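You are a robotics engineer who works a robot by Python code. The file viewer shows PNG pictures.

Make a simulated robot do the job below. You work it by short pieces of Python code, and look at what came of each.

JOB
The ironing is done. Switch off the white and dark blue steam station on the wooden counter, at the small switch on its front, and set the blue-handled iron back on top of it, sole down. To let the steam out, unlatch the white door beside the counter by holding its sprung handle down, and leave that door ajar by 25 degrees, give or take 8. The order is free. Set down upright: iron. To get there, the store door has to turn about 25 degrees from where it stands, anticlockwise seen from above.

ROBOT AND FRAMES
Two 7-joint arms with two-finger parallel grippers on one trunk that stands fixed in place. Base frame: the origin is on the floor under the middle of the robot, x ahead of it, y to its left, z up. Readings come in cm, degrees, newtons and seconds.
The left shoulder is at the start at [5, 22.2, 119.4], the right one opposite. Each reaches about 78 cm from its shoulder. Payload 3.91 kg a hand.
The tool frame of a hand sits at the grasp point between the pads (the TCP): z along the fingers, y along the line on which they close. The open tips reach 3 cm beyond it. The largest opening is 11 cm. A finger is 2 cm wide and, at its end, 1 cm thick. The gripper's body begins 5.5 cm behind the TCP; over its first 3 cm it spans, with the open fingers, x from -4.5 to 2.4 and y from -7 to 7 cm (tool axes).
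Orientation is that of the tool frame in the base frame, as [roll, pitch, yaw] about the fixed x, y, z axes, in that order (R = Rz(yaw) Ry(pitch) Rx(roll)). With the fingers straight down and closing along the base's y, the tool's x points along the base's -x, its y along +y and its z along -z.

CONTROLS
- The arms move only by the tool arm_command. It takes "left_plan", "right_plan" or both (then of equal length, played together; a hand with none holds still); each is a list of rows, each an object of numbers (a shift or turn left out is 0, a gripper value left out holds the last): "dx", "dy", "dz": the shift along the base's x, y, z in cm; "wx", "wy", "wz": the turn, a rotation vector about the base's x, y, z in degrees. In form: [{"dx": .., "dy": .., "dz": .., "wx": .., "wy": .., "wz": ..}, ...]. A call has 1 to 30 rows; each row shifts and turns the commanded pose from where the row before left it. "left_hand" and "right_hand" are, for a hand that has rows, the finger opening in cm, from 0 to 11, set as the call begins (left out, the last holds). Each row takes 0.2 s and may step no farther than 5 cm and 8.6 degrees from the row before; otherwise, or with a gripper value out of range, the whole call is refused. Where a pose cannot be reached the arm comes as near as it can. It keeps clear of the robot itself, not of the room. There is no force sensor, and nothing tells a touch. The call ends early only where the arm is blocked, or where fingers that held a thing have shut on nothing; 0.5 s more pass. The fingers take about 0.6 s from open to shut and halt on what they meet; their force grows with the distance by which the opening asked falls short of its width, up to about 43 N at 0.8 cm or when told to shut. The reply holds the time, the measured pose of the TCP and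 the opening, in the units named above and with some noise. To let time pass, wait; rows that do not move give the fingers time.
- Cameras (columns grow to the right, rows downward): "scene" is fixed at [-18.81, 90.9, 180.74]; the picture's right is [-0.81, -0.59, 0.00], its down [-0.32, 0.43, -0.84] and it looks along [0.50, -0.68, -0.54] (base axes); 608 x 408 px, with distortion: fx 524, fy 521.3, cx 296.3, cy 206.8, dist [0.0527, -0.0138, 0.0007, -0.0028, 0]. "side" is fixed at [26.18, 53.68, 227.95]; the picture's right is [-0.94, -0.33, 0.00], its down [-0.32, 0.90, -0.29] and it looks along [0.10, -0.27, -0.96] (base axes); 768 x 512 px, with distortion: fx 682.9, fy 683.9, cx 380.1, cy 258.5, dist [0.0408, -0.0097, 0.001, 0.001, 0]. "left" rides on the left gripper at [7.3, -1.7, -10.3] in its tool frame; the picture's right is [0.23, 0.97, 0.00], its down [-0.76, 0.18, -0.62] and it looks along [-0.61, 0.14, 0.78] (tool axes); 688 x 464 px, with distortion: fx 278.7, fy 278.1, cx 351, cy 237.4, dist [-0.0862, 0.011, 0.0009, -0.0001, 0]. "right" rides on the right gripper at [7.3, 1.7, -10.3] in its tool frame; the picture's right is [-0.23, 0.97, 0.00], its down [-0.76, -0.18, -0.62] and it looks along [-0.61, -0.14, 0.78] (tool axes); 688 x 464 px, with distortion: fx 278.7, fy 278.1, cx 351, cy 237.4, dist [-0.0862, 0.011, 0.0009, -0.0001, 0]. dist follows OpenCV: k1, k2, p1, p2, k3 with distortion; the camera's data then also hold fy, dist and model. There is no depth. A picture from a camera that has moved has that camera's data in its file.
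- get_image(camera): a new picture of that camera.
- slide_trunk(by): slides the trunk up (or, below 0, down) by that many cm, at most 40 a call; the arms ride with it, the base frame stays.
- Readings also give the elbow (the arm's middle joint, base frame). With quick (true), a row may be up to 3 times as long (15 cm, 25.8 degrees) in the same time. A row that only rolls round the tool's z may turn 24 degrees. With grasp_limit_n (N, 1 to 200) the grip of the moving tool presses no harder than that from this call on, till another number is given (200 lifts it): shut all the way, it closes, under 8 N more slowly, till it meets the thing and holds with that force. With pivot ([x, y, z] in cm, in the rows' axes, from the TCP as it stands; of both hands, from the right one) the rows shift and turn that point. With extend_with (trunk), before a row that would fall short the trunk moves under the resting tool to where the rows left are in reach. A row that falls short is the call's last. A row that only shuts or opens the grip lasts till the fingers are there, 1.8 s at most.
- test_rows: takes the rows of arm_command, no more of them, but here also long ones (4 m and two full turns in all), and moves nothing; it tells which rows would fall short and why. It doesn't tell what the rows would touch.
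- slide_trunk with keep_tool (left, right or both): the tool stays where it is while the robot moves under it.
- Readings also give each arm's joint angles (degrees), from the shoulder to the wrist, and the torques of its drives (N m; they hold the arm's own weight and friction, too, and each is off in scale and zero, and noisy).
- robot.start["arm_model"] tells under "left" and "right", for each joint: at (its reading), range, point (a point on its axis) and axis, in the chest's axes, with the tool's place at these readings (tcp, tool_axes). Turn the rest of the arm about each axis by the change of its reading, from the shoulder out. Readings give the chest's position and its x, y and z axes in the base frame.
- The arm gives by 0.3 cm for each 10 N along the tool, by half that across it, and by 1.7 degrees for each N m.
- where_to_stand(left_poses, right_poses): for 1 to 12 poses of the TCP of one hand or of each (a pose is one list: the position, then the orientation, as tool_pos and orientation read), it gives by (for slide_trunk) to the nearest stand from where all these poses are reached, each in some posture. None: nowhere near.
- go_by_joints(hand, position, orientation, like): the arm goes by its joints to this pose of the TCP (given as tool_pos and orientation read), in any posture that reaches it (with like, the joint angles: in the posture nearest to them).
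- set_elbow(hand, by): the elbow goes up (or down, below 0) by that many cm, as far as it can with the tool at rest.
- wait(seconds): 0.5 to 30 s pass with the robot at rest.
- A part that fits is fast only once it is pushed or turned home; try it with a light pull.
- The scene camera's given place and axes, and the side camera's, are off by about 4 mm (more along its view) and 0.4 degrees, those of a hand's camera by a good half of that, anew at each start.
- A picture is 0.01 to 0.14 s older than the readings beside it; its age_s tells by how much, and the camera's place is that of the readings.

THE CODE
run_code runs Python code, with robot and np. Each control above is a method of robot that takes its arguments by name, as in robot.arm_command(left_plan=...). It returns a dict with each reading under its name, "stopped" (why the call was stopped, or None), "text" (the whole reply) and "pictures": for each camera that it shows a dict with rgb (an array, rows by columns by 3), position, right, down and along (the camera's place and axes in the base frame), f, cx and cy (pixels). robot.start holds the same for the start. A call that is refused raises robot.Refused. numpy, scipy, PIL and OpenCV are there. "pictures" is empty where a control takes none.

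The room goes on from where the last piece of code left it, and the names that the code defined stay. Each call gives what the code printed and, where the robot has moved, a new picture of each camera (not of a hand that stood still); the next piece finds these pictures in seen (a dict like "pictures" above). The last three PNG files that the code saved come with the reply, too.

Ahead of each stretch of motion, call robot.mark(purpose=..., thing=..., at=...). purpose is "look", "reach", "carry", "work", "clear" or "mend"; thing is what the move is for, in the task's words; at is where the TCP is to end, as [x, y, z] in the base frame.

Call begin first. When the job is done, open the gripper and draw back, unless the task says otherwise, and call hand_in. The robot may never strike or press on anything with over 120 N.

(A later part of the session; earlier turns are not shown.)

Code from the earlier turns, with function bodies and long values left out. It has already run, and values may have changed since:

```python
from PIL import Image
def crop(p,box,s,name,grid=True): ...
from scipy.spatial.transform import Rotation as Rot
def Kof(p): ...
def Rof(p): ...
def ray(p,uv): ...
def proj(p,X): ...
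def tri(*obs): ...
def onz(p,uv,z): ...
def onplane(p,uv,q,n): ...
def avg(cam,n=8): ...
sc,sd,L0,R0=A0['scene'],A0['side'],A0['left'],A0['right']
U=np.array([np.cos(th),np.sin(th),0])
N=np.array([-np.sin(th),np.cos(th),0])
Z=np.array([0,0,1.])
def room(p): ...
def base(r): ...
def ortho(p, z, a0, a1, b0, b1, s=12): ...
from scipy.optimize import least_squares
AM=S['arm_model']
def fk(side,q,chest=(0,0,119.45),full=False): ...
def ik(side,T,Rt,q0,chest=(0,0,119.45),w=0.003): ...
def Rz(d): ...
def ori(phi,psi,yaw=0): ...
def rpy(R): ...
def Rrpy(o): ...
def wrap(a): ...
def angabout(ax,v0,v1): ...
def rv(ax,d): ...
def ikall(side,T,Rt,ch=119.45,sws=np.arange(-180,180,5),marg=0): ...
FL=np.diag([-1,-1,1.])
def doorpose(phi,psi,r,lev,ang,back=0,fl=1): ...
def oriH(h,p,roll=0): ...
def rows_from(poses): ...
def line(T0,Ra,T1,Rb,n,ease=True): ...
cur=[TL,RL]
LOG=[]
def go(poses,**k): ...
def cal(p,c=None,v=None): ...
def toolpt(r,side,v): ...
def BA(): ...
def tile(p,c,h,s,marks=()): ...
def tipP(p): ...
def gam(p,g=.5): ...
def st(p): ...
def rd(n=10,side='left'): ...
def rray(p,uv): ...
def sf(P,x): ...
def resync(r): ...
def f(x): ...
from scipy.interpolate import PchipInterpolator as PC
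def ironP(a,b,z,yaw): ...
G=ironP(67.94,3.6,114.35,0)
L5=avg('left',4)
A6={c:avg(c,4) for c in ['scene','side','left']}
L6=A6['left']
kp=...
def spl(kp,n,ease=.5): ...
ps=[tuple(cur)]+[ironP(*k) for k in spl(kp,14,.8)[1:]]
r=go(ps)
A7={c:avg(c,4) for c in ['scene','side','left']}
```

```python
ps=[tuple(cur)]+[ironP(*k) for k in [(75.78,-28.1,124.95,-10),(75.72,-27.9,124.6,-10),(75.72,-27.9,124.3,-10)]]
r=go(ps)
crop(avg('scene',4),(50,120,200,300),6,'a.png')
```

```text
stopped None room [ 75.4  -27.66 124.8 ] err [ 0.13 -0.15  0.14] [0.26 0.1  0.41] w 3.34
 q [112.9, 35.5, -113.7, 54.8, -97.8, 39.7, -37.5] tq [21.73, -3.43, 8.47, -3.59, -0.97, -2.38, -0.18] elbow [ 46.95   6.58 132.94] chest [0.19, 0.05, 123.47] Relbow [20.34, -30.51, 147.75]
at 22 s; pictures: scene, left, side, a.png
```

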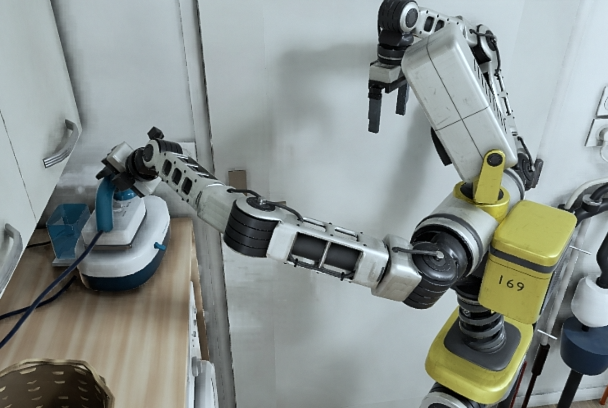

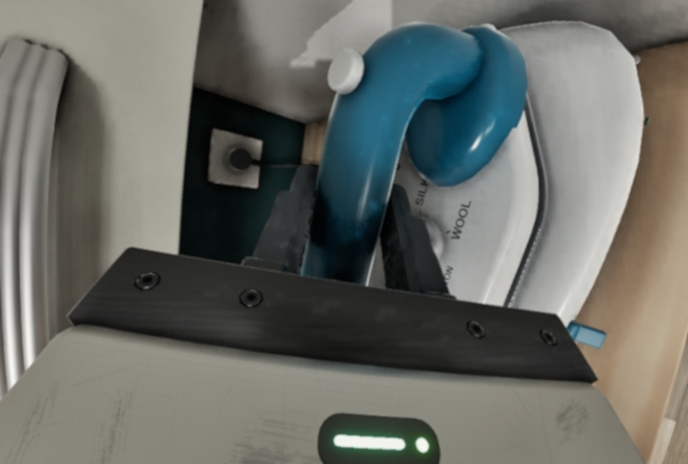

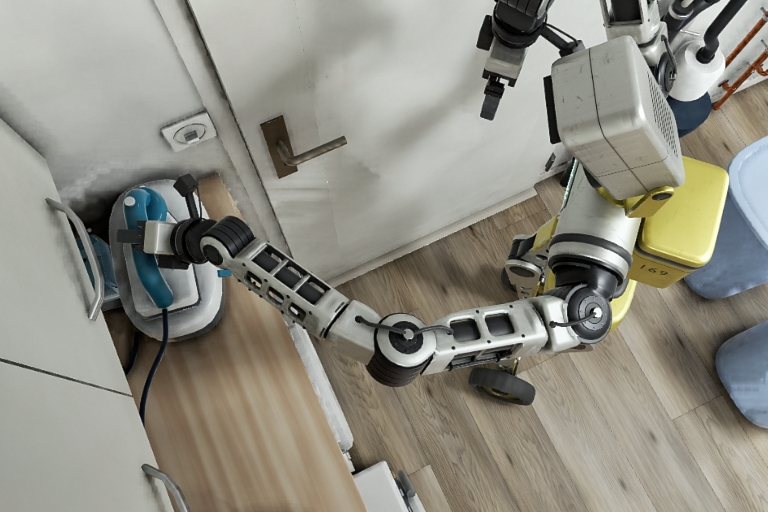

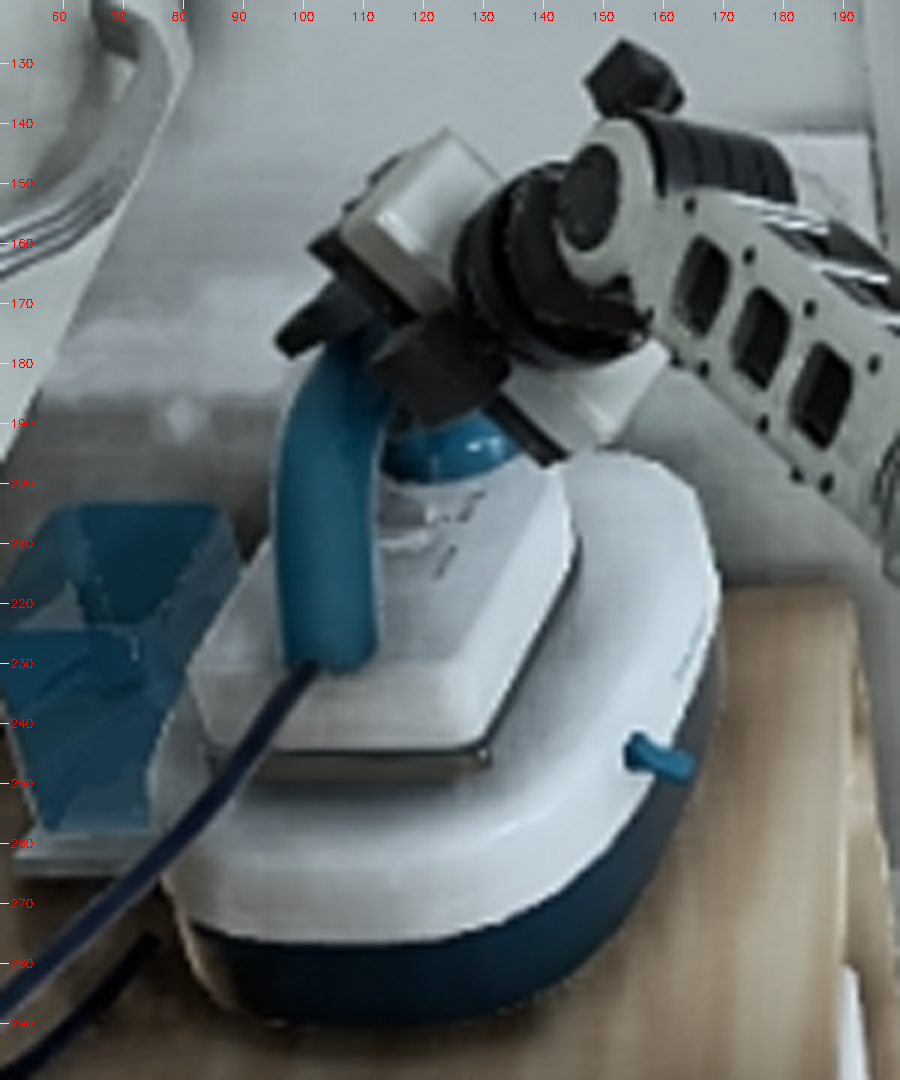

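```python
zi=124.3
for i in range(4):
    zi-=.4
    r=go([tuple(cur),ironP(75.72,-27.9,zi,-10)])
    if r['left_joint torques'][5]>-1.4: break
print(zi)
crop(avg('scene',4),(50,120,200,300),6,'a.png')
```

```text
stopped None room [ 75.33 -27.71 124.42] err [ 0.07 -0.2   0.16] [0.26 0.1  0.41] w 3.34
 q [112.7, 35.9, -113.9, 55.5, -98.4, 39.4, -36.8] tq [22.38, -2.67, 8.59, -3.6, -1.02, -2.38, -0.09] elbow [ 47.21   7.08 132.48] chest [0.2, 0.06, 123.47] Relbow [20.34, -30.51, 147.75]
stopped None room [ 75.38 -27.64 124.01] err [ 0.11 -0.13  0.15] [-0.05 -0.05 -0.11] w 3.34
 q [112.3, 36.3, -113.8, 55.8, -98.5, 38.4, -37.0] tq [21.78, -2.86, 8.86, -3.78, -0.89, -2.46, -0.16] elbow [ 47.53   7.42 132.14] chest [0.18, 0.04, 123.47] Relbow [20.34, -30.51, 147.75]
stopped None room [ 75.21 -27.67 123.78] err [-0.06 -0.15  0.32] [-0.03 -0.4  -0.23] w 3.34
 q [112.3, 36.6, -114.2, 56.7, -99.6, 37.9, -35.9] tq [20.09, -2.35, 8.21, -3.2, -0.61, -1.97, -0.13] elbow [ 47.15   7.54 132.17] chest [0.15, 0.03, 123.48] Relbow [20.34, -30.51, 147.75]
stopped None room [ 75.19 -27.65 123.78] err [-0.07 -0.14  0.72] [-0.08 -0.49 -0.3 ] w 3.34
 q [112.0, 36.6, -114.0, 56.5, -99.5, 37.8, -36.2] tq [14.27, -2.05, 5.32, -1.18, 0.01, -0.88, -0.04] elbow [ 47.35   6.98 132.34] chest [0.01, -0.02, 123.7] Relbow [20.34, -30.51, 147.75]
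122.69999999999997
at 24 s; pictures: scene, left, side, a.png
```

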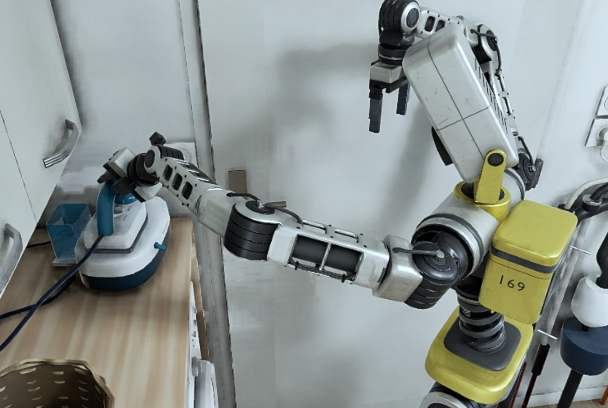

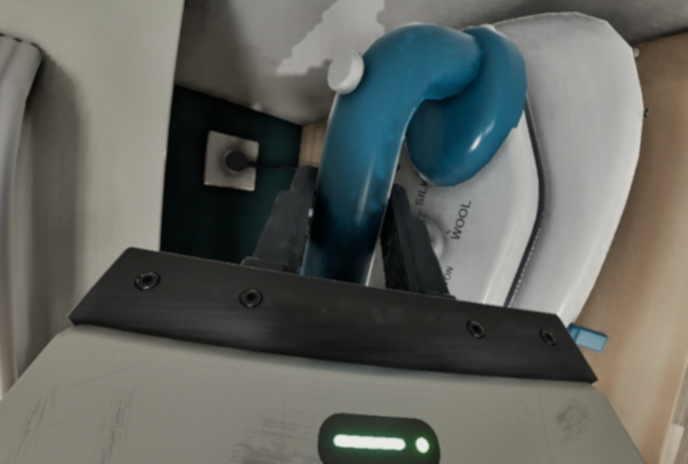

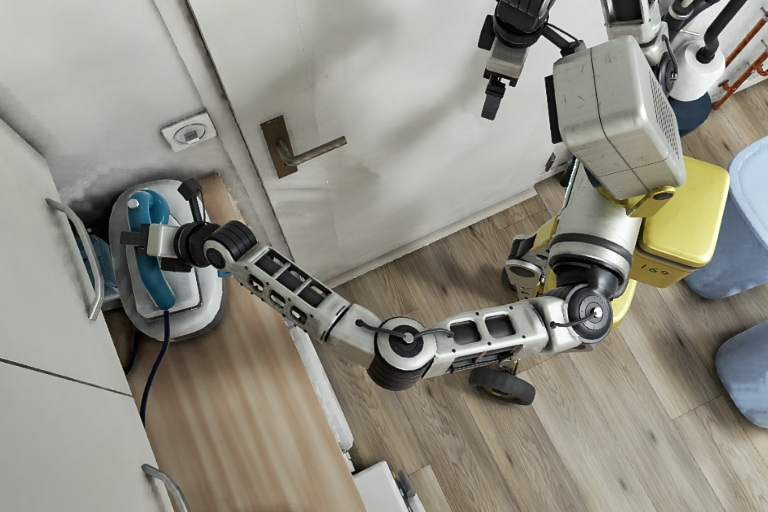

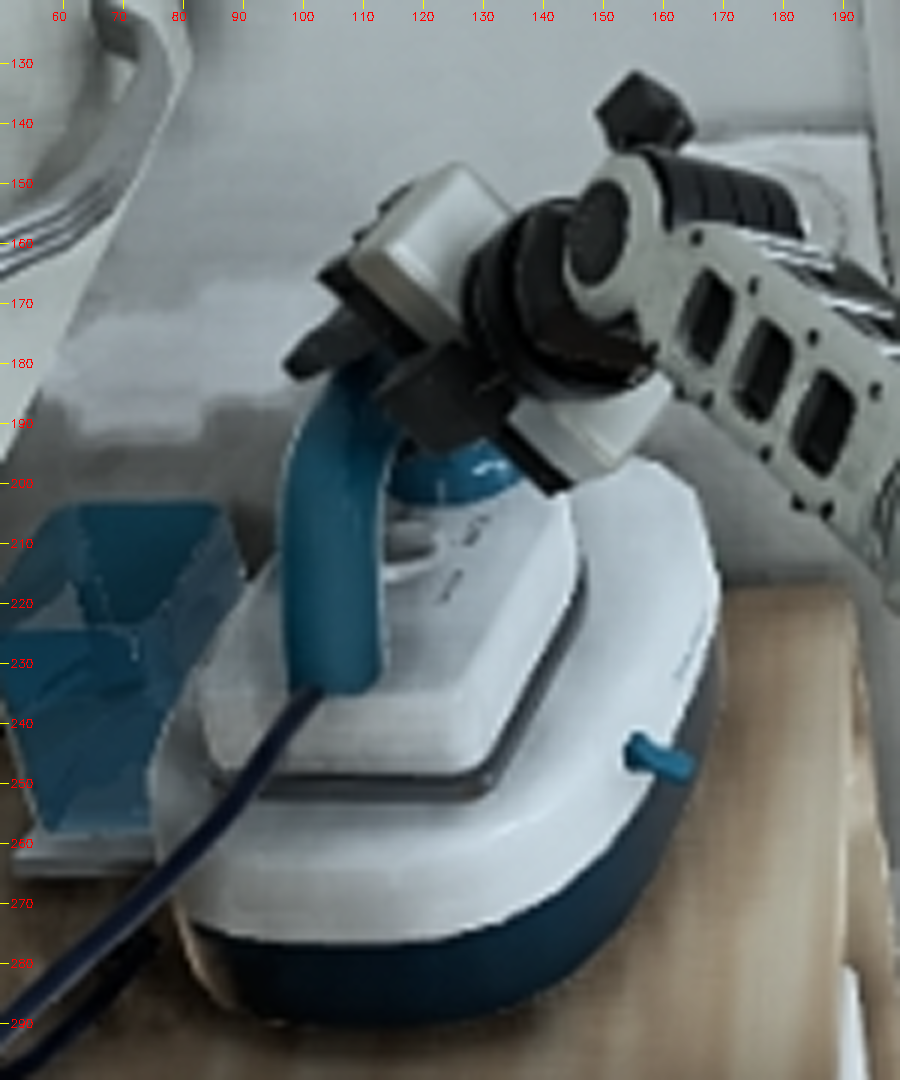

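```python
Pp=ironP(75.72,-27.9,123.15,-10)
robot.mark(purpose='clear',thing='blue-handled iron',at=(Pp[0]-7*Pp[1][:,2]).tolist())
r=go([tuple(cur),tuple(cur),Pp],left_hand=5.6)
A8={c:avg(c,4) for c in ['scene','side','left','right']}
for c in A8: A8[c]['cam']=c
crop(A8['scene'],(50,120,200,300),6,'a.png')
crop(A8['right'],(385,205,475,290),11,'b.png')
crop(A8['side'],(480,120,620,340),5,'c.png')
```

```text
stopped None room [ 75.32 -27.71 123.55] err [ 0.06 -0.2   0.04] [-0.01  0.03  0.27] w 5.6
 q [111.7, 36.3, -114.0, 56.0, -99.3, 38.1, -35.9] tq [14.5, -2.76, 5.01, -2.2, -0.32, -0.74, -0.03] elbow [ 47.17   7.11 131.92] chest [0.01, -0.02, 123.67] Relbow [20.34, -30.51, 147.75]
at 26 s; pictures: scene, left, side, a.png, b.png, c.png
```

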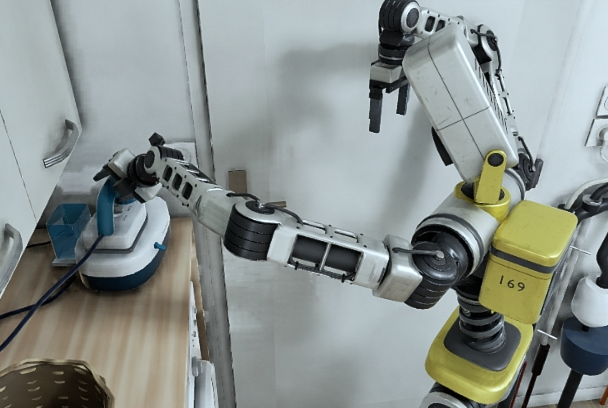

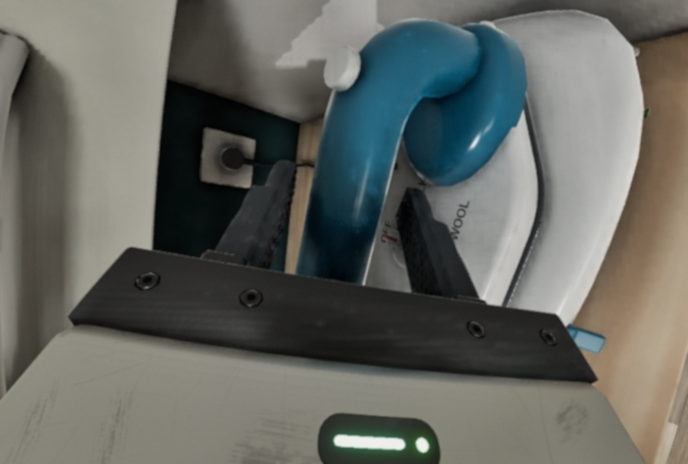

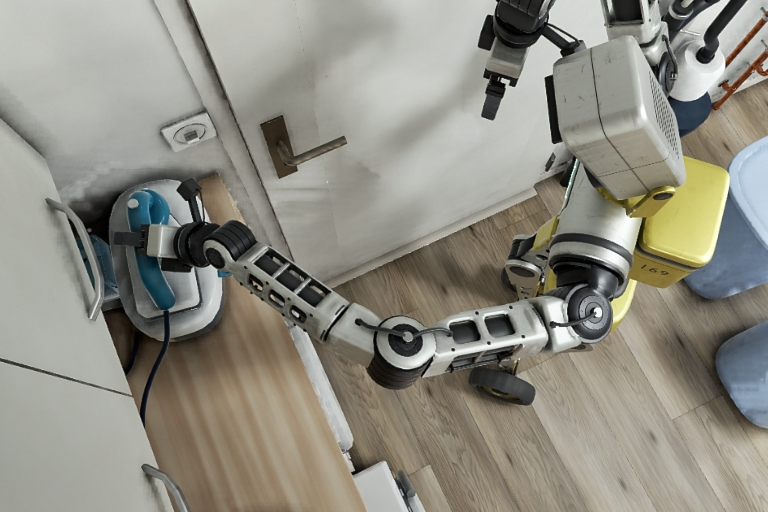

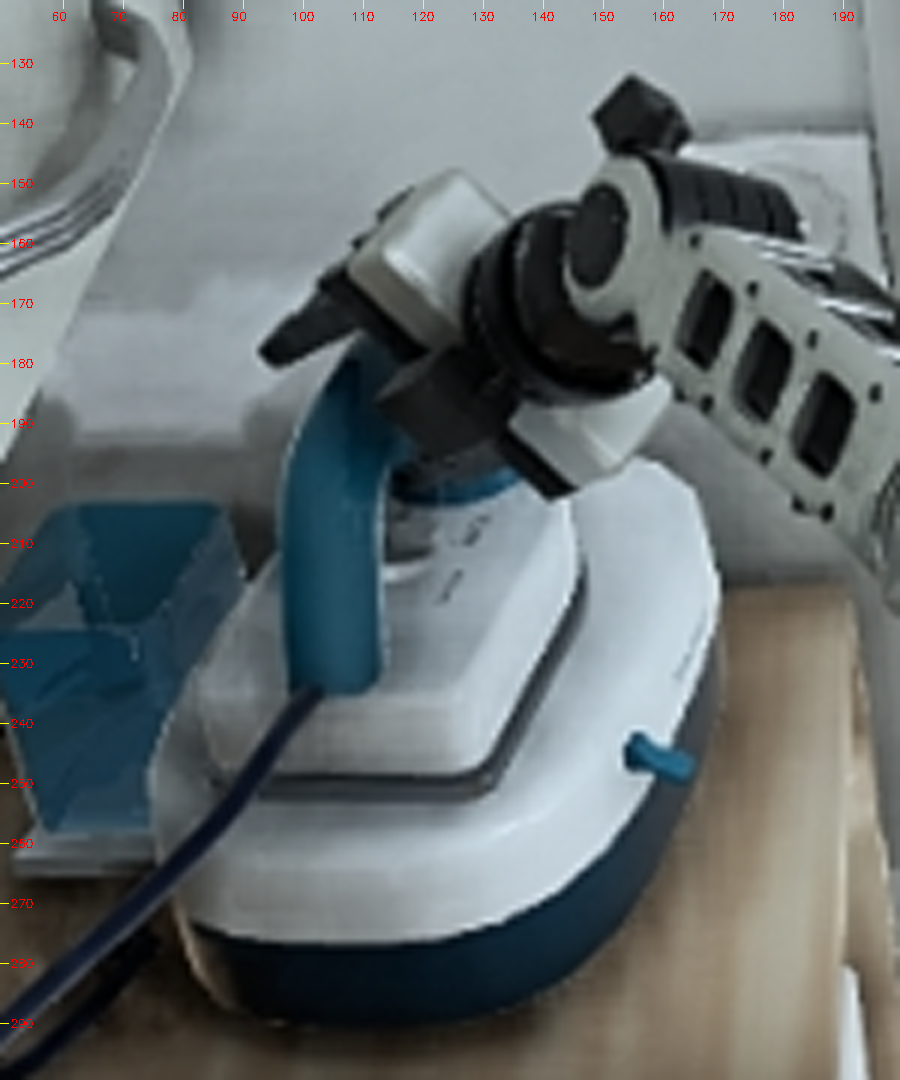

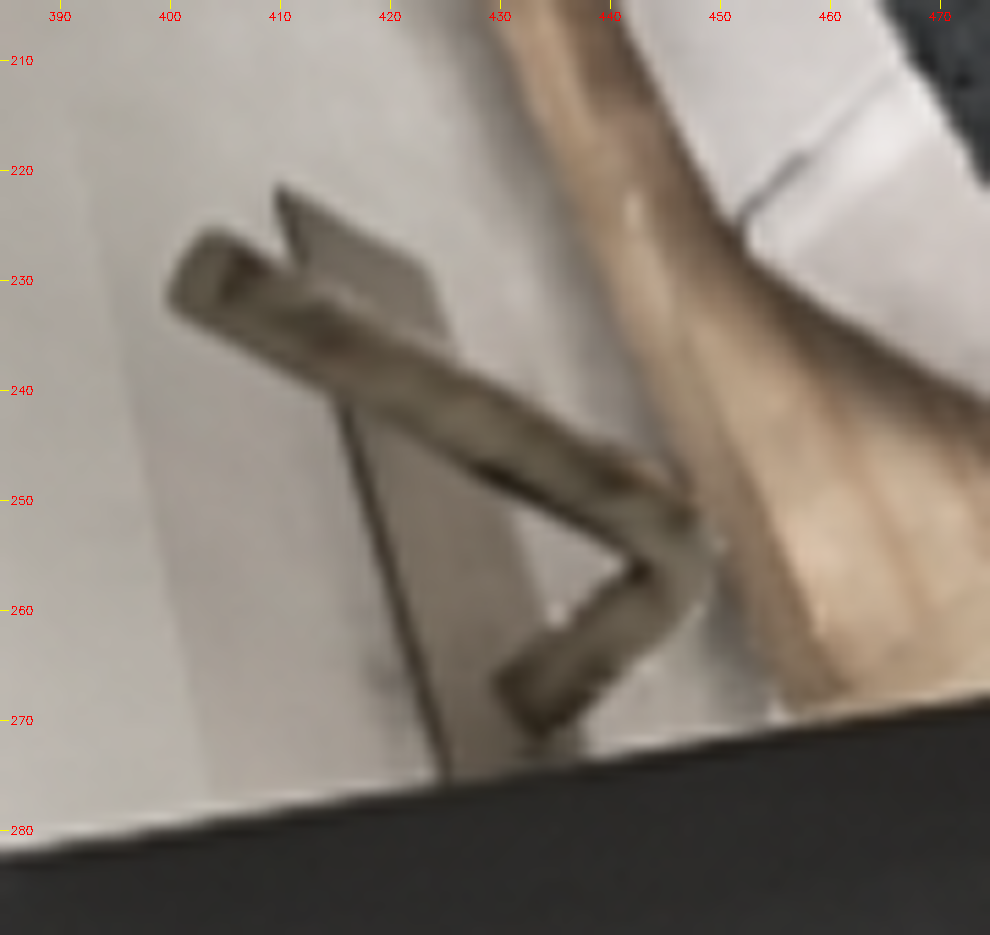

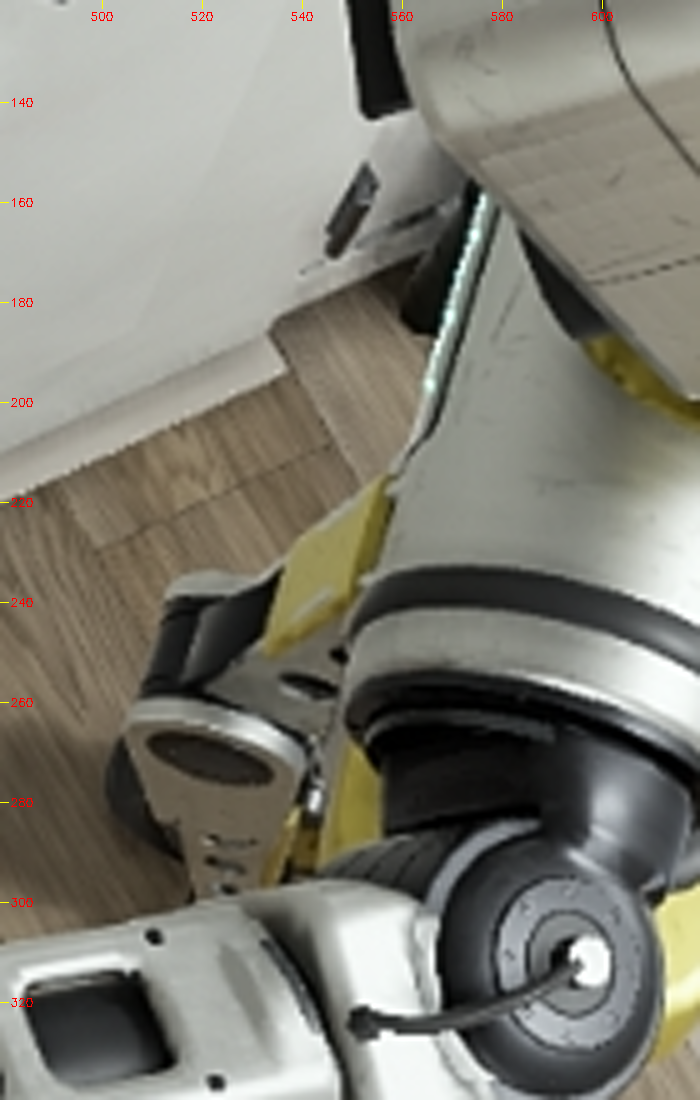

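```python
R8=A8['right'];sd8=A8['side']
def ctri(*o):
    x,e=tri(*[(cal(p),uv) for p,uv in o]);return room(x),e
print('tip',ctri((sc,(285.7,203.6)),(sd,(345,139)),(R8,(403.7,230.3))))
print('root',ctri((sc,(238.8,197.8)),(sd,(278.8,142.5)),(R8,(432.5,268.5))))
def cyl(obs,x0,mk):
    rays=[rray(*h) for h in obs]
    def f(x):
        c,ax=mk(x);out=[]
        for o,d in rays:
            n=np.cross(d,ax);n/=np.linalg.norm(n);out.append(abs((c-o)@n)-x[-1])
        return out
    s=least_squares(f,x0);print(s.x.round(3).tolist(),s.fun);return s.x
lev_obs=[(sc,(252,203.7)),(sc,(252,209.4)),(sc,(283,200.8)),(sc,(283,206.7)),(sd,(300,153.6)),(sd,(303,161.5)),(sd,(342,135.7)),(sd,(345,143.3)),(R8,(410,228.8)),(R8,(406,236)),(R8,(440,245)),(R8,(436,252))]
cyl(lev_obs,[-37,109,0,0,.8],lambda x:(np.array([42,x[0],x[1]]),np.array([1,x[2],x[3]])))
for z in [8,10,12]: print('wheel',z,[onz(cal(sd8),uv,z) for uv in [(501,276),(503,268),(469,382),(473,369),(535,389),(531,403)]])
print('knee',[onz(cal(sd8),uv,48) for uv in [(513,237),(505,263)]])
print('strip',[room(onz(cal(sd8),uv,1)) for uv in [(536.7,193.3),(309,297.5),(533,186),(560,172)]])
print('hinge',[room(onplane(cal(sc),(536.5,173),base((0,b,0)),N)) for b in (-41,-42,-43)],[room(onplane(cal(sd8),(549.5,162),base((0,b,0)),N)) for b in (-41,-42,-43)],[room(onplane(cal(R0),(203,21.3),base((0,b,0)),N)) for b in (-41,-42,-43)])
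crop(R8,(0,0,360,100),4,'a.png')
crop(A8['scene'],(360,0,608,300),4,'b.png')
crop(sd8,(460,0,700,220),5,'c.png')
```

```text
tip (array([ 36.66, -37.25, 109.16]), [0.18, 0.02, 0.2])
root (array([ 48.44, -42.06, 108.95]), [0.04, 0.06, 0.09])
[-37.449, 108.805, -0.003, -0.019, 0.772] [-0.04 -0.03 -0.01  0.   -0.06  0.1  -0.06  0.06 -0.07  0.07 -0.05  0.1 ]
wheel 8 [array([  7.6 , -17.15,   8.  ]), array([  7.77, -20.04,   8.  ]), array([ 7.14, 19.85,  8.  ]), array([ 7.16, 15.49,  8.  ]), array([-13.19,  14.81,   8.  ]), array([-13.19,  19.43,   8.  ])]
wheel 10 [array([  7.77, -16.51,  10.  ]), array([  7.94, -19.37,  10.  ]), array([ 7.31, 20.16, 10.  ]), array([ 7.34, 15.84, 10.  ]), array([-12.83,  15.17,  10.  ]), array([-12.83,  19.75,  10.  ])]
wheel 12 [array([  7.94, -15.86,  12.  ]), array([  8.11, -18.7 ,  12.  ]), array([ 7.48, 20.46, 12.  ]), array([ 7.51, 16.18, 12.  ]), array([-12.48,  15.52,  12.  ]), array([-12.47,  20.06,  12.  ])]
knee [array([ 11.1 , -16.18,  48.  ]), array([11.03, -8.2 , 48.  ])]
strip [array([-34.61, -40.37,   1.  ]), array([ 54.27, -39.7 ,   1.  ]), array([-34.77, -43.4 ,   1.  ]), array([-46.16, -44.07,   1.  ])]
hinge [array([-34.58, -41.  , 110.53]), array([-35.29, -42.  , 109.94]), array([-36.01, -43.  , 109.35])] [array([-32.73, -41.  ,  27.81]), array([-34.21, -42.  ,  24.5 ]), array([-35.68, -43.  ,  21.19])] [array([-32.92, -41.  ,  28.04]), array([-34.75, -42.  ,  23.26]), array([-36.58, -43.  ,  18.48])]
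at 26 s; pictures: a.png, b.png, c.png
```

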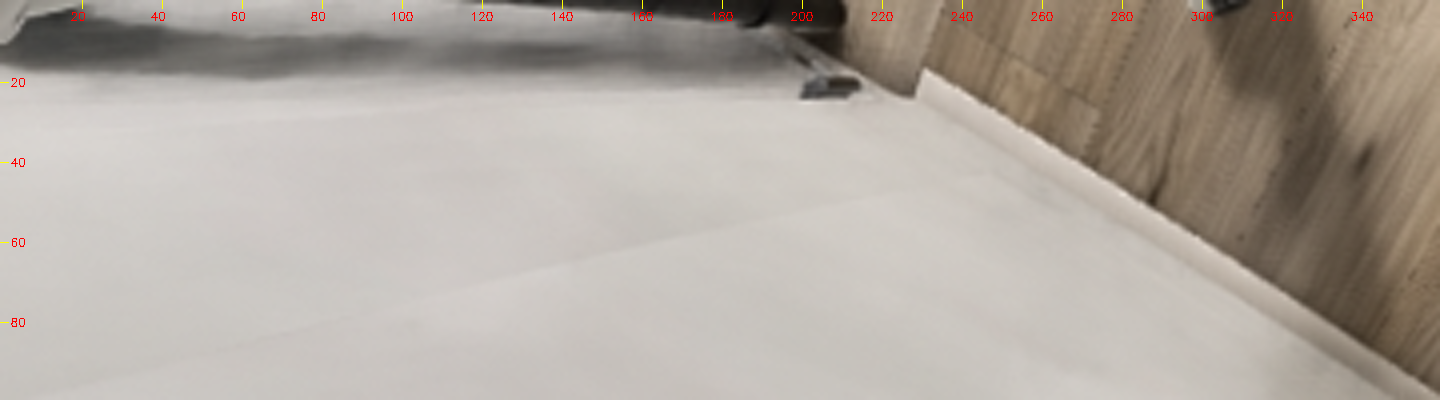

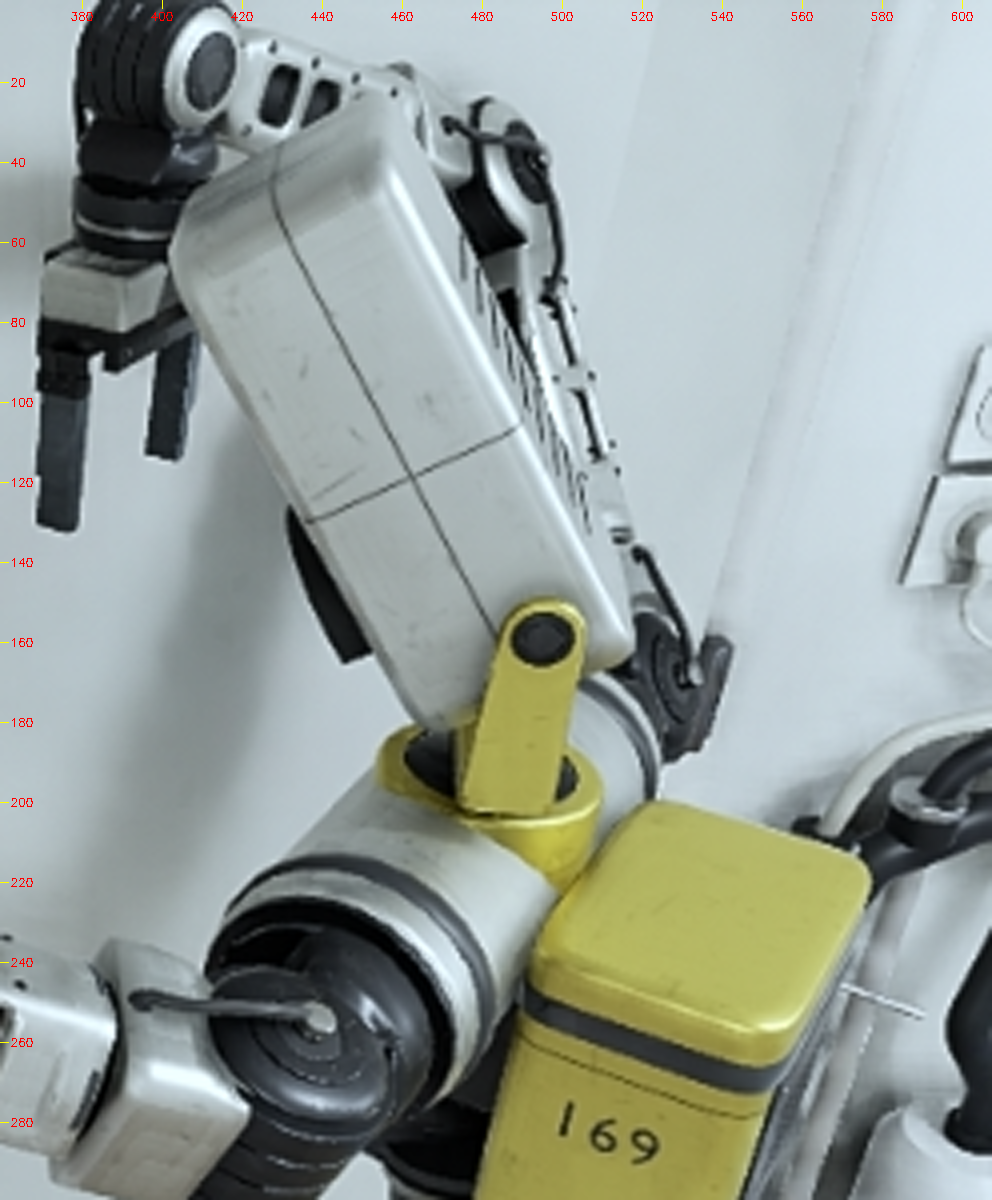

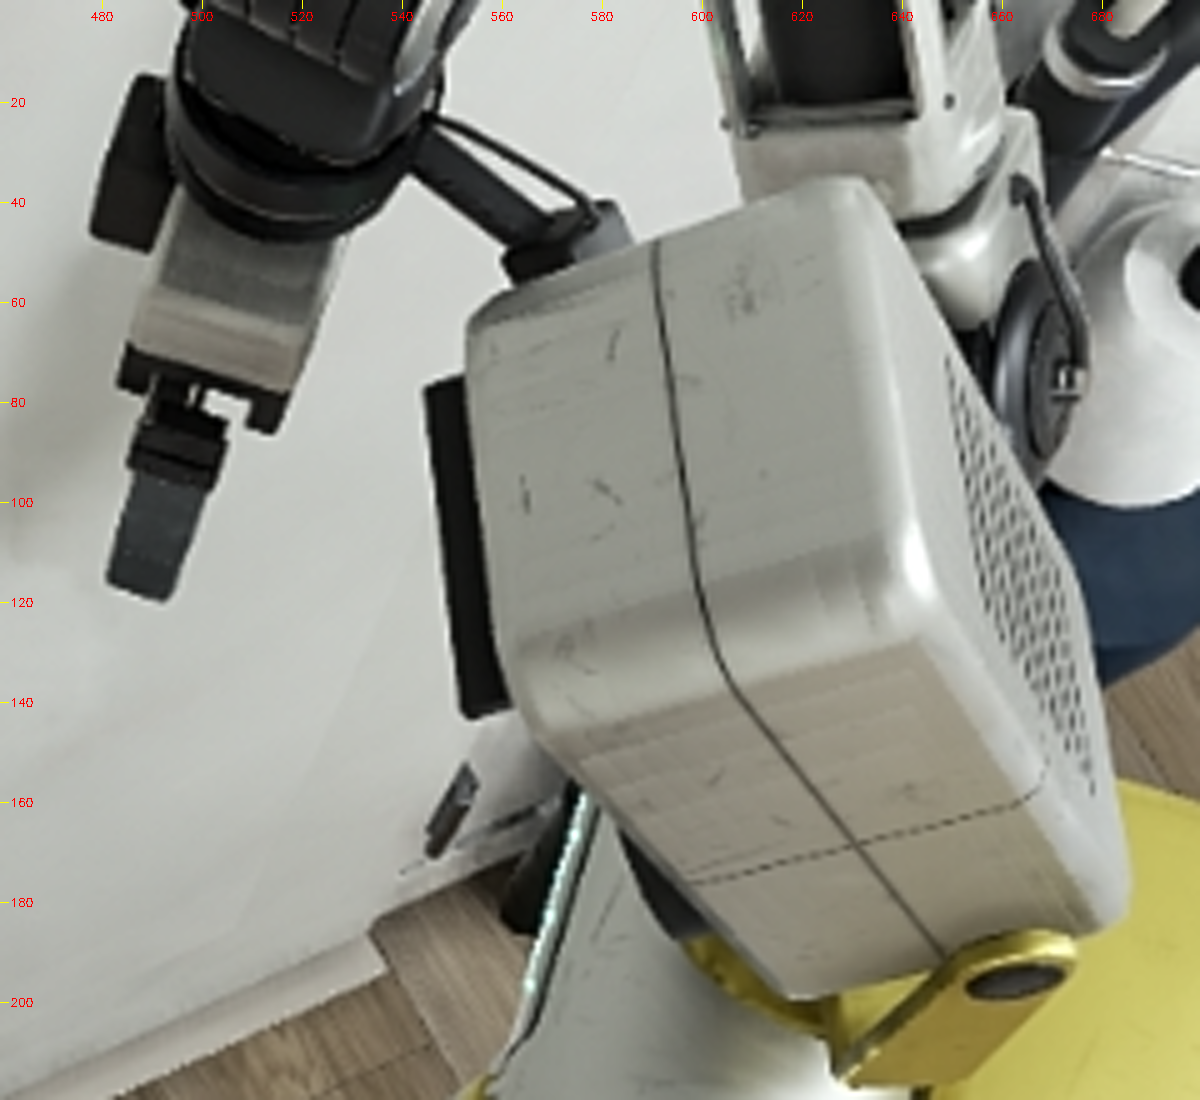

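```python
s8=A8['scene']
for nm,a,b in [('toprear',(455,33),(641,122)),('topfront',(403,58),(566,143)),('botfront',(468,181),(617,199)),('botrear',(505,163),(678,184)),('cross',(462,119),(630,169))]:
    x,e=tri((cal(s8),a),(cal(sd8),b));print(nm,x,e)
print([onz(cal(sd8),uv,z) for uv,z in [((554,65),160),((630,38),165)]])
HINGE=np.array([-35.6,-42.6,0]);PIV=np.array([48.45,-37.45,108.8])
rR=LOG[-1];qR=np.array(rR['right_joint angles']);CH=(0,0,123.7)
def armpts(side,q):
    T,R,P,A=fk(side,q,CH,True);out=[]
    E0=P[1]-A[2]*29.8*(1 if side=='left' else -1)
    for s in np.linspace(0,1,5): out.append((P[1]+(E0-P[1])*s,5.3))
    for s in np.linspace(0,1,6): out.append((P[3]+(P[5]-P[3])*s,5.6-1.4*s))
    for v,rad in [((0,0,-13),4.2),((0,4.5,-7),3.2),((0,-4.5,-7),3.2),((0,6,2),1.5),((0,-6,2),1.5),((7.8,1.7*(1 if side=='right' else -1),-11),2.5),((-3,0,-9),2.5)]: out.append((T+R@np.array(v),rad))
    return np.array([o[0] for o in out]),np.array([o[1] for o in out])
def doorclear(Pn,rad,ang): return (Pn-base(HINGE))@base(Rz(ang)@[0,1,0])+.6-rad
print('now',doorclear(*armpts('right',qR),0))
Gd=doorpose(30,42,7.5,0,0,1.2);Pd=(Gd[0]-6*Gd[1][:,2],Gd[1])
seq=[tuple(cur),(cur[0]-7*cur[1][:,2],cur[1]),Pd,Gd]+[doorpose(30,42,7.5,l,a,1.2) for l,a in [(15,0),(30,0),(45,0),(45,5),(20,8),(0,11),(0,18),(0,25),(0,26)]]
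print(robot.test_rows(left_plan=rows_from(seq))['text'])
for T,R in seq[2:]:
    rs=[x for x in ikall('left',T,R,123.7,sws=[30,60,90,120]) if x[1][5]>0];print(room(T),[(int(x[0]),x[1].round(0).astype(int).tolist()) for x in rs])
```

```text
toprear [ 10.99   9.7  160.31] [0.2, 0.2]
topfront [ 17.66  12.58 156.08] [0.06, 0.06]
botfront [  5.51   6.39 134.48] [0.27, 0.27]
botrear [ -0.13   4.26 139.26] [0.51, 0.51]
cross [  7.83   7.97 146.46] [0.02, 0.02]
[array([ 22.05,   5.92, 160.  ]), array([ 15.67,   3.6 , 165.  ])]
now [18.61 14.12  9.62  5.13  0.64  1.42  4.38  7.34 10.29 13.25 16.21 16.2
 20.39 13.99 23.14 14.61 24.6  15.78]
left hand would fall short: row 12 (row 12: joint 4 at its end (1 is at the shoulder); short by 0.8 cm and 1.0 degrees; the last pose is in reach with the trunk moved by -10.0 cm; with extend_with the robot looks for a place from which the rows are in reach)
[ 45.77 -34.77 113.43] [(30, [74, 10, -29, 42, -95, 106, -117]), (60, [81, 17, -58, 42, -67, 95, -119]), (90, [92, 20, -90, 42, -40, 87, -125]), (120, [103, 17, -122, 42, -11, 82, -135])]
[ 41.75 -37.   109.57] [(30, [67, 7, -30, 49, -97, 101, -115]), (60, [76, 15, -59, 49, -70, 89, -116]), (90, [88, 19, -90, 49, -41, 78, -123]), (120, [100, 15, -121, 49, -11, 73, -135])]
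[ 41.78 -37.   107.81] [(30, [64, 7, -30, 60, -110, 100, -114]), (60, [74, 17, -59, 60, -84, 85, -112]), (90, [89, 21, -90, 60, -57, 71, -117]), (120, [104, 17, -121, 60, -26, 61, -130])]
[ 42.26 -37.   106.12] [(30, [60, 6, -32, 69, -125, 100, -115]), (60, [72, 18, -59, 69, -100, 84, -109]), (90, [89, 22, -90, 69, -75, 67, -110]), (120, [106, 18, -121, 69, -45, 52, -120])]
[ 43.17 -37.   104.61] [(30, [57, 5, -33, 76, -140, 100, -118]), (60, [70, 17, -60, 76, -116, 85, -107]), (90, [89, 22, -90, 76, -93, 67, -102]), (120, [107, 17, -121, 76, -68, 49, -105])]
[ 42.38 -30.16 104.61] [(30, [48, 13, -30, 96, -139, 107, -109]), (60, [64, 29, -57, 96, -117, 89, -95]), (90, [88, 35, -91, 96, -99, 68, -88]), (120, [113, 28, -124, 96, -78, 46, -89])]
[ 40.36 -26.27 107.24] [(30, [46, 20, -23, 98, -112, 107, -96]), (60, [61, 38, -51, 98, -92, 84, -92]), (90, [89, 45, -90, 98, -71, 62, -95]), (120, [117, 38, -129, 98, -42, 42, -111]), (120, [-63, 142, 51, 98, -42, 42, -111])]
[ 39.26 -22.35 109.57] [(30, [40, 26, -16, 101, -91, 103, -88]), (60, [54, 46, -44, 101, -73, 79, -91]), (90, [87, 55, -90, 101, -49, 59, -103]), (120, [121, 46, -136, 101, -15, 46, -128]), (120, [-59, 134, 44, 101, -15, 46, -128])]
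[ 36.24 -13.37 109.57] [(30, [22, 33, 0, 124, -87, 104, -78]), (60, [27, 58, -19, 124, -74, 77, -82]), (90, [83, 76, -86, 124, -55, 53, -95]), (120, [-36, 120, 21, 124, -19, 36, -125])]
[ 32.14  -4.84 109.57] [(30, [0, 33, 24, 143, -80, 106, -72]), (60, [-17, 59, 26, 143, -72, 78, -79]), (90, [100, 100, -104, 143, -58, 52, -92]), (120, [10, 116, -28, 143, -25, 32, -125])]
[ 31.47  -3.66 109.57] []
at 26 s; pictures: scene, side
```

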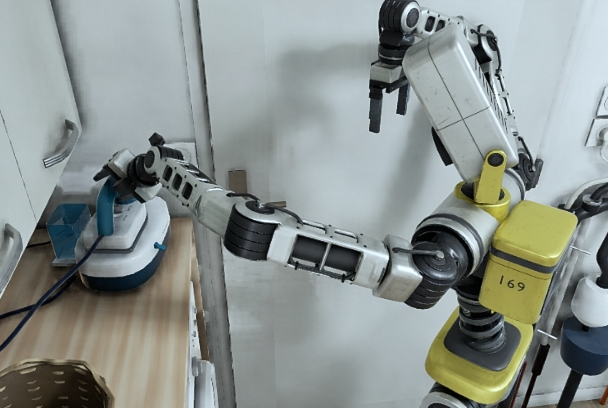

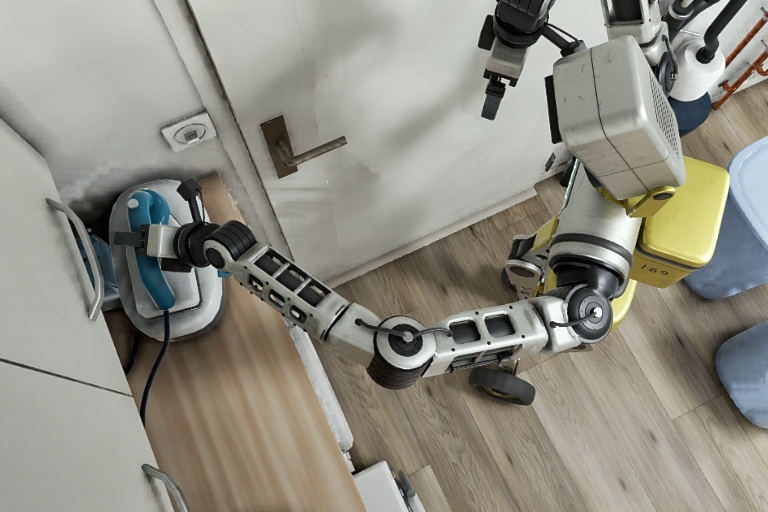

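```python
from scipy.optimize import minimize
hb=np.array([2.7,5.3,136.9]);ht=np.array([14.3,11.1,158.2]);e1=(ht-hb)/np.linalg.norm(ht-hb);e2=np.array([np.sin(.43),-np.cos(.43),0]);e2-=e1*(e1@e2);e2/=np.linalg.norm(e2);e3=np.cross(e1,e2)
hc=(hb+ht)/2+5.3*e2;HB=np.array([e1,e2,e3]);hh=np.array([14,6,6.])
def headclear(Pn,rad):
    d=np.abs((Pn-hc)@HB.T)-hh;return np.linalg.norm(np.maximum(d,0),axis=1)+np.minimum(d.max(1),0)-rad
print(qR,headclear(*armpts('right',qR)))
rg=np.array(AM['right']['range'])
def cons(q):
    P=armpts('right',q);c=[doorclear(*P,24)-2.6,doorclear(*P,24)[8:]-4,headclear(*P)-3]
    for s in (.15,.3,.5,.7,.85): c.append(headclear(*armpts('right',qR*(1-s)+q*s))-2.5)
    return np.concatenate(c)
Wq=np.array([1,1,.7,.7,.3,.3,.2])
sols=[]
for g in [[168,-5,-90,30,145,-60,77],[168,-5,-60,30,145,-100,77],[168,-5,-40,50,145,-100,77]]:
    s=minimize(lambda q:(((q-qR)*Wq)**2).sum()/1000,g,constraints=dict(type='ineq',fun=cons),bounds=[(a+2,b-2) for a,b in rg],method='SLSQP',options=dict(maxiter=60))
    T,R,P,_=fk('right',s.x,CH,True);T0=fk('right',qR,CH)[0]
    dev=max(np.linalg.norm(np.cross(fk('right',qR*(1-k)+s.x*k,CH)[0]-T0,(T-T0)/np.linalg.norm(T-T0))) for k in np.linspace(0,1,11))
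    print(s.success,round(s.fun,2),s.x,cons(s.x).min(),'T',T,'E',P[3],'W',P[5],'dev',dev);sols.append(s.x)
```

```text
[ 147.4   20.4  -90.    87.7  145.1 -108.9   77.2] [15.54 15.16 17.33 21.2  25.23 23.39 19.63 15.86 12.1   8.34  4.66  4.59
  4.36  9.8  10.19 14.08  1.31  8.95]
False 3.4 [168.    -8.71 -91.71  24.04 149.43 -69.29  72.2 ] -5.5349995354123 T [ 25.45  14.39 172.34] E [ 11.11 -15.74 152.17] W [ 16.67  -1.84 176.86] dev 4.478506943209775
False 4.31 [ 168.     -5.26  -57.07   13.86  129.86 -112.99   86.55] -4.439828217569878 T [ 17.09   2.9  168.36] E [ 10.07 -17.83 152.77] W [ 13.25 -11.07 180.65] dev 2.9783462333520436
False 3.0 [ 168.   -5.  -40.   50.  145. -100.   77.] -8.992793908293482 T [ -3.86   8.37 159.73] E [  9.65 -18.35 152.91] W [ -2.01  -3.29 174.61] dev 4.67868012141328
at 26 s; pictures: none, as the robot has not moved
```

```python
def cons(q):
    P=armpts('right',q);c=[doorclear(*P,24)-2.8,doorclear(*P,24)[9:]-4,headclear(*P)-4]
    for s in (.1,.2,.35,.5,.7,.85): c.append(headclear(*armpts('right',qR*(1-s)+q*s))-min(1.3+6*s,3.5))
    return np.concatenate(c)
sols=[]
for g in [[167,-6,-90,15,145,-30,77],[167,-6,-60,20,145,-50,77],[167,-6,-40,30,145,-30,77]]:
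    s=least_squares(lambda q:np.r_[(q-qR)*Wq/60,np.minimum(cons(q),0)*3],g,bounds=(rg[:,0]+2,rg[:,1]-2),max_nfev=40)
    T,R,P,_=fk('right',s.x,CH,True);T0=fk('right',qR,CH)[0]
    dev=max(np.linalg.norm(np.cross(fk('right',qR*(1-k)+s.x*k,CH)[0]-T0,(T-T0)/np.linalg.norm(T-T0))) for k in np.linspace(0,1,11))
    print(round(s.cost,2),s.x,cons(s.x).min().round(2),'T',T,'E',P[3],'W',P[5],'dev',round(dev,1));sols.append(s.x)
    print(doorclear(*armpts('right',s.x),24))
```

```text
1.19 [168.    -7.6  -90.8   23.69 -10.24  11.52 -75.66] -0.16 T [ 20.28   9.8  190.85] E [ 11.1  -16.3  152.29] W [ 16.58  -3.05 177.35] dev 19.5
[ 7.04  5.97  4.89  3.82  2.74  3.19  3.41  3.63  3.84  4.06  4.28  4.66
  3.99  8.09  5.57 11.03 12.64  3.95]
1.02 [168.    -7.8  -86.87  23.61 -15.4  -14.64 -75.78] -0.02 T [ 18.12   2.64 195.49] E [ 10.96 -16.21 152.3 ] W [ 15.78  -2.92 177.48] dev 20.0
[ 7.04  5.98  4.91  3.85  2.78  3.35  3.7   4.04  4.38  4.72  5.07  5.02
  3.98  7.94  4.93 10.22 12.96  3.99]
169.25 [ 168.      5.36   -3.99   23.9    62.37 -113.     94.92] -3.28 T [ 16.03 -11.71 177.19] E [  9.22 -24.87 153.11] W [  5.25 -26.71 181.65] dev 5.9
[ 7.04  5.35  3.66  1.97  0.28  1.85  2.73  3.62  4.51  5.39  6.28  4.83
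  4.36  4.37  3.86  3.87 13.6   2.64]
at 26 s; pictures: none, as the robot has not moved
```

```python
best=[]
for q3 in [-90,-80,-70,-60]:
  for q4 in [18,24,30]:
    for q5 in [115,130,145,160]:
      for q6 in [-45,-30,-15]:
        q=np.array([168,-8,q3,q4,q5,q6,77.]);best.append((round(min(cons(q).min(),-.1),2),-(((q-qR)*Wq)**2).sum(),q))
best.sort(key=lambda b:b[:2],reverse=True)
for b in best[:8]: print(b,fk('right',b[2],CH)[0])
q=best[0][2]
for s in np.linspace(0,1,11):
    P=armpts('right',qR*(1-s)+q*s);print(round(s,1),doorclear(*P,0).min().round(1),headclear(*P).min().round(1),headclear(*P).argmin(),fk('right',qR*(1-s)+q*s,CH)[0])
print(doorclear(*armpts('right',q),24))
```

```text
(np.float64(-4.38), np.float64(-3978.8754999999996), array([168.,  -8., -90.,  18., 145., -45.,  77.])) [ 25.68  10.51 183.92]
(np.float64(-4.51), np.float64(-3998.8555), array([168.,  -8., -90.,  18., 160., -45.,  77.])) [ 22.49  11.97 183.87]
(np.float64(-4.56), np.float64(-4048.3955), array([168.,  -8., -80.,  18., 130., -45.,  77.])) [ 24.6    9.83 185.  ]
(np.float64(-4.66), np.float64(-4171.655499999999), array([168.,  -8., -90.,  18., 145., -30.,  77.])) [ 24.33   8.94 188.43]
(np.float64(-4.7), np.float64(-4027.8754999999996), array([168.,  -8., -80.,  18., 145., -45.,  77.])) [ 21.53  11.48 184.66]
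(np.float64(-4.73), np.float64(-4256.415499999999), array([168.,  -8., -70.,  18., 115., -45.,  77.])) [ 23.53   8.74 186.33]
(np.float64(-4.76), np.float64(-3799.9794999999995), array([168.,  -8., -90.,  24., 130., -30.,  77.])) [ 25.72  11.37 186.15]
(np.float64(-4.79), np.float64(-4425.455499999999), array([168.,  -8., -90.,  18., 130., -15.,  77.])) [ 23.46   5.62 192.43]
0.0 0.6 1.3 16 [ 27.44  -4.92 139.7 ]
0.1 2.1 -0.3 16 [ 28.53  -1.31 142.7 ]
0.2 3.6 -1.9 16 [ 29.52   2.05 146.22]
0.3 5.1 -2.4 16 [ 30.33   5.05 150.23]
0.4 6.7 0.5 16 [ 30.88   7.61 154.65]
0.5 8.4 2.7 13 [ 31.1    9.65 159.4 ]
0.6 10.1 4.9 13 [ 30.94  11.12 164.37]
0.7 11.9 6.0 8 [ 30.34  11.95 169.45]
0.8 13.6 5.6 8 [ 29.27  12.13 174.5 ]
0.9 15.4 5.4 8 [ 27.72  11.65 179.37]
1.0 17.2 5.4 8 [ 25.68  10.51 183.92]
[ 7.04  5.99  4.93  3.88  2.82  3.3   3.32  3.35  3.37  3.39  3.42  2.56
  4.23  1.18  5.14  1.08 11.81  0.9 ]
at 26 s; pictures: none, as the robot has not moved
```

```python
def cons(q):
    P=armpts('right',q);c=[doorclear(*P,24)-2.8,doorclear(*P,24)[9:]-4,headclear(*P)-4]
    for s in (.1,.2,.3,.4,.5,.6,.75): c.append(headclear(*armpts('right',qR*(1-s)+q*s))-min(1.3+4*s,3))
    return np.concatenate(c)
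sols=[]
for g in [[167,-6,-85,15,145,-10,165],[167,-6,-85,15,145,-10,-30],[167,-6,-85,15,80,-10,77],[167,-6,-85,15,80,-10,-20],[167,-6,-85,15,80,-10,165]]:
    lo=rg[:,0]+2;lo[4]=60
    s=least_squares(lambda q:np.r_[(q-qR)*Wq/60,np.minimum(cons(q),0)*3],g,bounds=(lo,rg[:,1]-2),max_nfev=30)
    T,R,P,_=fk('right',s.x,CH,True);T0=fk('right',qR,CH)[0]
    dev=max(np.linalg.norm(np.cross(fk('right',qR*(1-k)+s.x*k,CH)[0]-T0,(T-T0)/np.linalg.norm(T-T0))) for k in np.linspace(0,1,11))
    print(round(s.cost,2),s.x,cons(s.x).min().round(2),'T',T,'dev',round(dev,1));sols.append(s.x)
```

```text
47.11 [ 168.    -16.47 -145.      4.     60.     67.5   170.  ] -1.79 T [ 17.4   14.43 179.57] dev 30.0
0.93 [ 168.     -7.76  -90.86   23.26   71.83   12.97 -115.37] -0.05 T [ 15.91   7.64 193.06] dev 18.9
1.12 [167.97  -7.45 -89.77  22.86  60.    13.72 -98.6 ] -0.19 T [ 15.67   7.67 192.92] dev 19.2
1.01 [ 167.97   -7.73  -88.16   23.59   63.45    9.91 -104.55] -0.16 T [ 16.11   7.9  193.02] dev 18.5
45.86 [ 168.    -15.83 -133.77    4.     60.18   42.28  110.4 ] -1.74 T [ 17.12  11.35 188.13] dev 27.9
at 26 s; pictures: none, as the robot has not moved
```

```python
def cons2(v,q):
    P=armpts('right',q);c=[doorclear(*P,24)-2.8,doorclear(*P,24)[9:]-4,headclear(*P)-4]
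    for s in (.15,.3,.5,.75,1):
        P=armpts('right',qR*(1-s)+v*s);c+=[headclear(*P)-min(1.3+4*s,4),doorclear(*P,0)-(.6+4*s)]
    for s in (.25,.5,.75): c.append(headclear(*armpts('right',v*(1-s)+q*s))-4)
    return np.concatenate(c)
W2=np.array([1,1,.7,.7,.8,.3,.5])
g=np.r_[[152,15,-90,55,145,-65,77],[167,-7,-88,20,145,10,77]]
s=least_squares(lambda x:np.r_[(x[:7]-qR)*W2/40,(x[7:]-x[:7])*W2/40,np.minimum(cons2(x[:7],x[7:]),0)*3],g,bounds=(np.tile(rg[:,0]+2,2),np.tile(rg[:,1]-2,2)),max_nfev=25)
qv,qf=s.x[:7],s.x[7:];print(qv,qf,cons2(qv,qf).min())
for a,b in [(qR,qv),(qv,qf)]:
  for k in np.linspace(0,1,6):
    q=a*(1-k)+b*k;P=armpts('right',q);print(round(k,1),doorclear(*P,0).min().round(1),headclear(*P).min().round(1),fk('right',q,CH)[0])
print(doorclear(*armpts('right',qf),24))
```

```text
[158.52  18.33 -97.98  43.78 137.18 -78.42  63.9 ] [167.81  -8.25 -86.41  22.32 136.34   0.72  74.57] -0.027563137395504977
0.0 0.6 1.3 [ 27.44  -4.92 139.7 ]
0.2 1.4 2.1 [ 30.45  -3.1  143.77]
0.4 2.2 3.5 [ 33.5   -2.27 148.63]
0.6 3.0 5.8 [ 36.32  -2.6  154.17]
0.8 3.8 9.3 [ 38.65  -4.21 160.19]
1.0 4.6 13.2 [ 40.21  -7.11 166.44]
0.0 4.6 13.2 [ 40.21  -7.11 166.44]
0.2 7.0 12.3 [ 38.46  -2.25 173.5 ]
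0.4 9.4 12.7 [ 35.06   1.67 180.25]
0.6 12.0 9.6 [ 30.33   4.44 186.14]
0.8 14.6 6.7 [ 24.74   6.01 190.75]
1.0 17.3 4.0 [ 18.82   6.43 193.79]
[ 7.04  5.98  4.91  3.85  2.78  3.37  3.67  3.97  4.27  4.57  4.87  5.11
  8.69  4.   11.52  5.27 14.42  4.41]
at 26 s; pictures: none, as the robot has not moved
```

```python
DP=lambda lev,ang,back=1.3: doorpose(27,45,7.5,lev,ang,back)
Gd=DP(0,0);Pd=DP(0,0,8)
T0,Ra=cur[0].copy(),cur[1].copy()
kp=[np.r_[T0,0],np.r_[T0-3.5*Ra[:,2]+.2*Z,0],np.r_[T0-7*Ra[:,2]+.2*Z,0.02],np.r_[base((62,-23,127)),.3],np.r_[base((53,-30,120)),.8],np.r_[Pd[0],1]]
w=Rot.from_matrix(Pd[1]@Ra.T).as_rotvec()
ps=[(k[:3],Rot.from_rotvec(w*k[3]).as_matrix()@Ra) for k in spl(kp,20,.6)]
rw=rows_from(ps);print(max(np.linalg.norm([x['wx'],x['wy'],x['wz']]) for x in rw),room(Pd[0]))
t=robot.test_rows(left_plan=rows_from(ps+[Gd]+[DP(l,a) for l,a in [(20,0),(45,0),(45,5),(20,8),(0,11),(0,18),(0,25)]]))['text'];print(t)
if t.startswith('every'):
    robot.mark(purpose='reach',thing='sprung handle of the white door',at=Gd[0].tolist())
    r=go(ps)
```

```text
10.338065062308692 [ 46.61 -34.88 113.84]
every row is in reach
Traceback (most recent call last):
  File "code43", line 12, in <module>
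    r=go(ps)
  File "code15", line 5, in go
    r=robot.arm_command(left_plan=rows_from(poses),**k);cur[:]=poses[-1];LOG.append(r)
Refused: row 8 steps farther than a row can; nothing moved
at 26 s; pictures: scene, side
```

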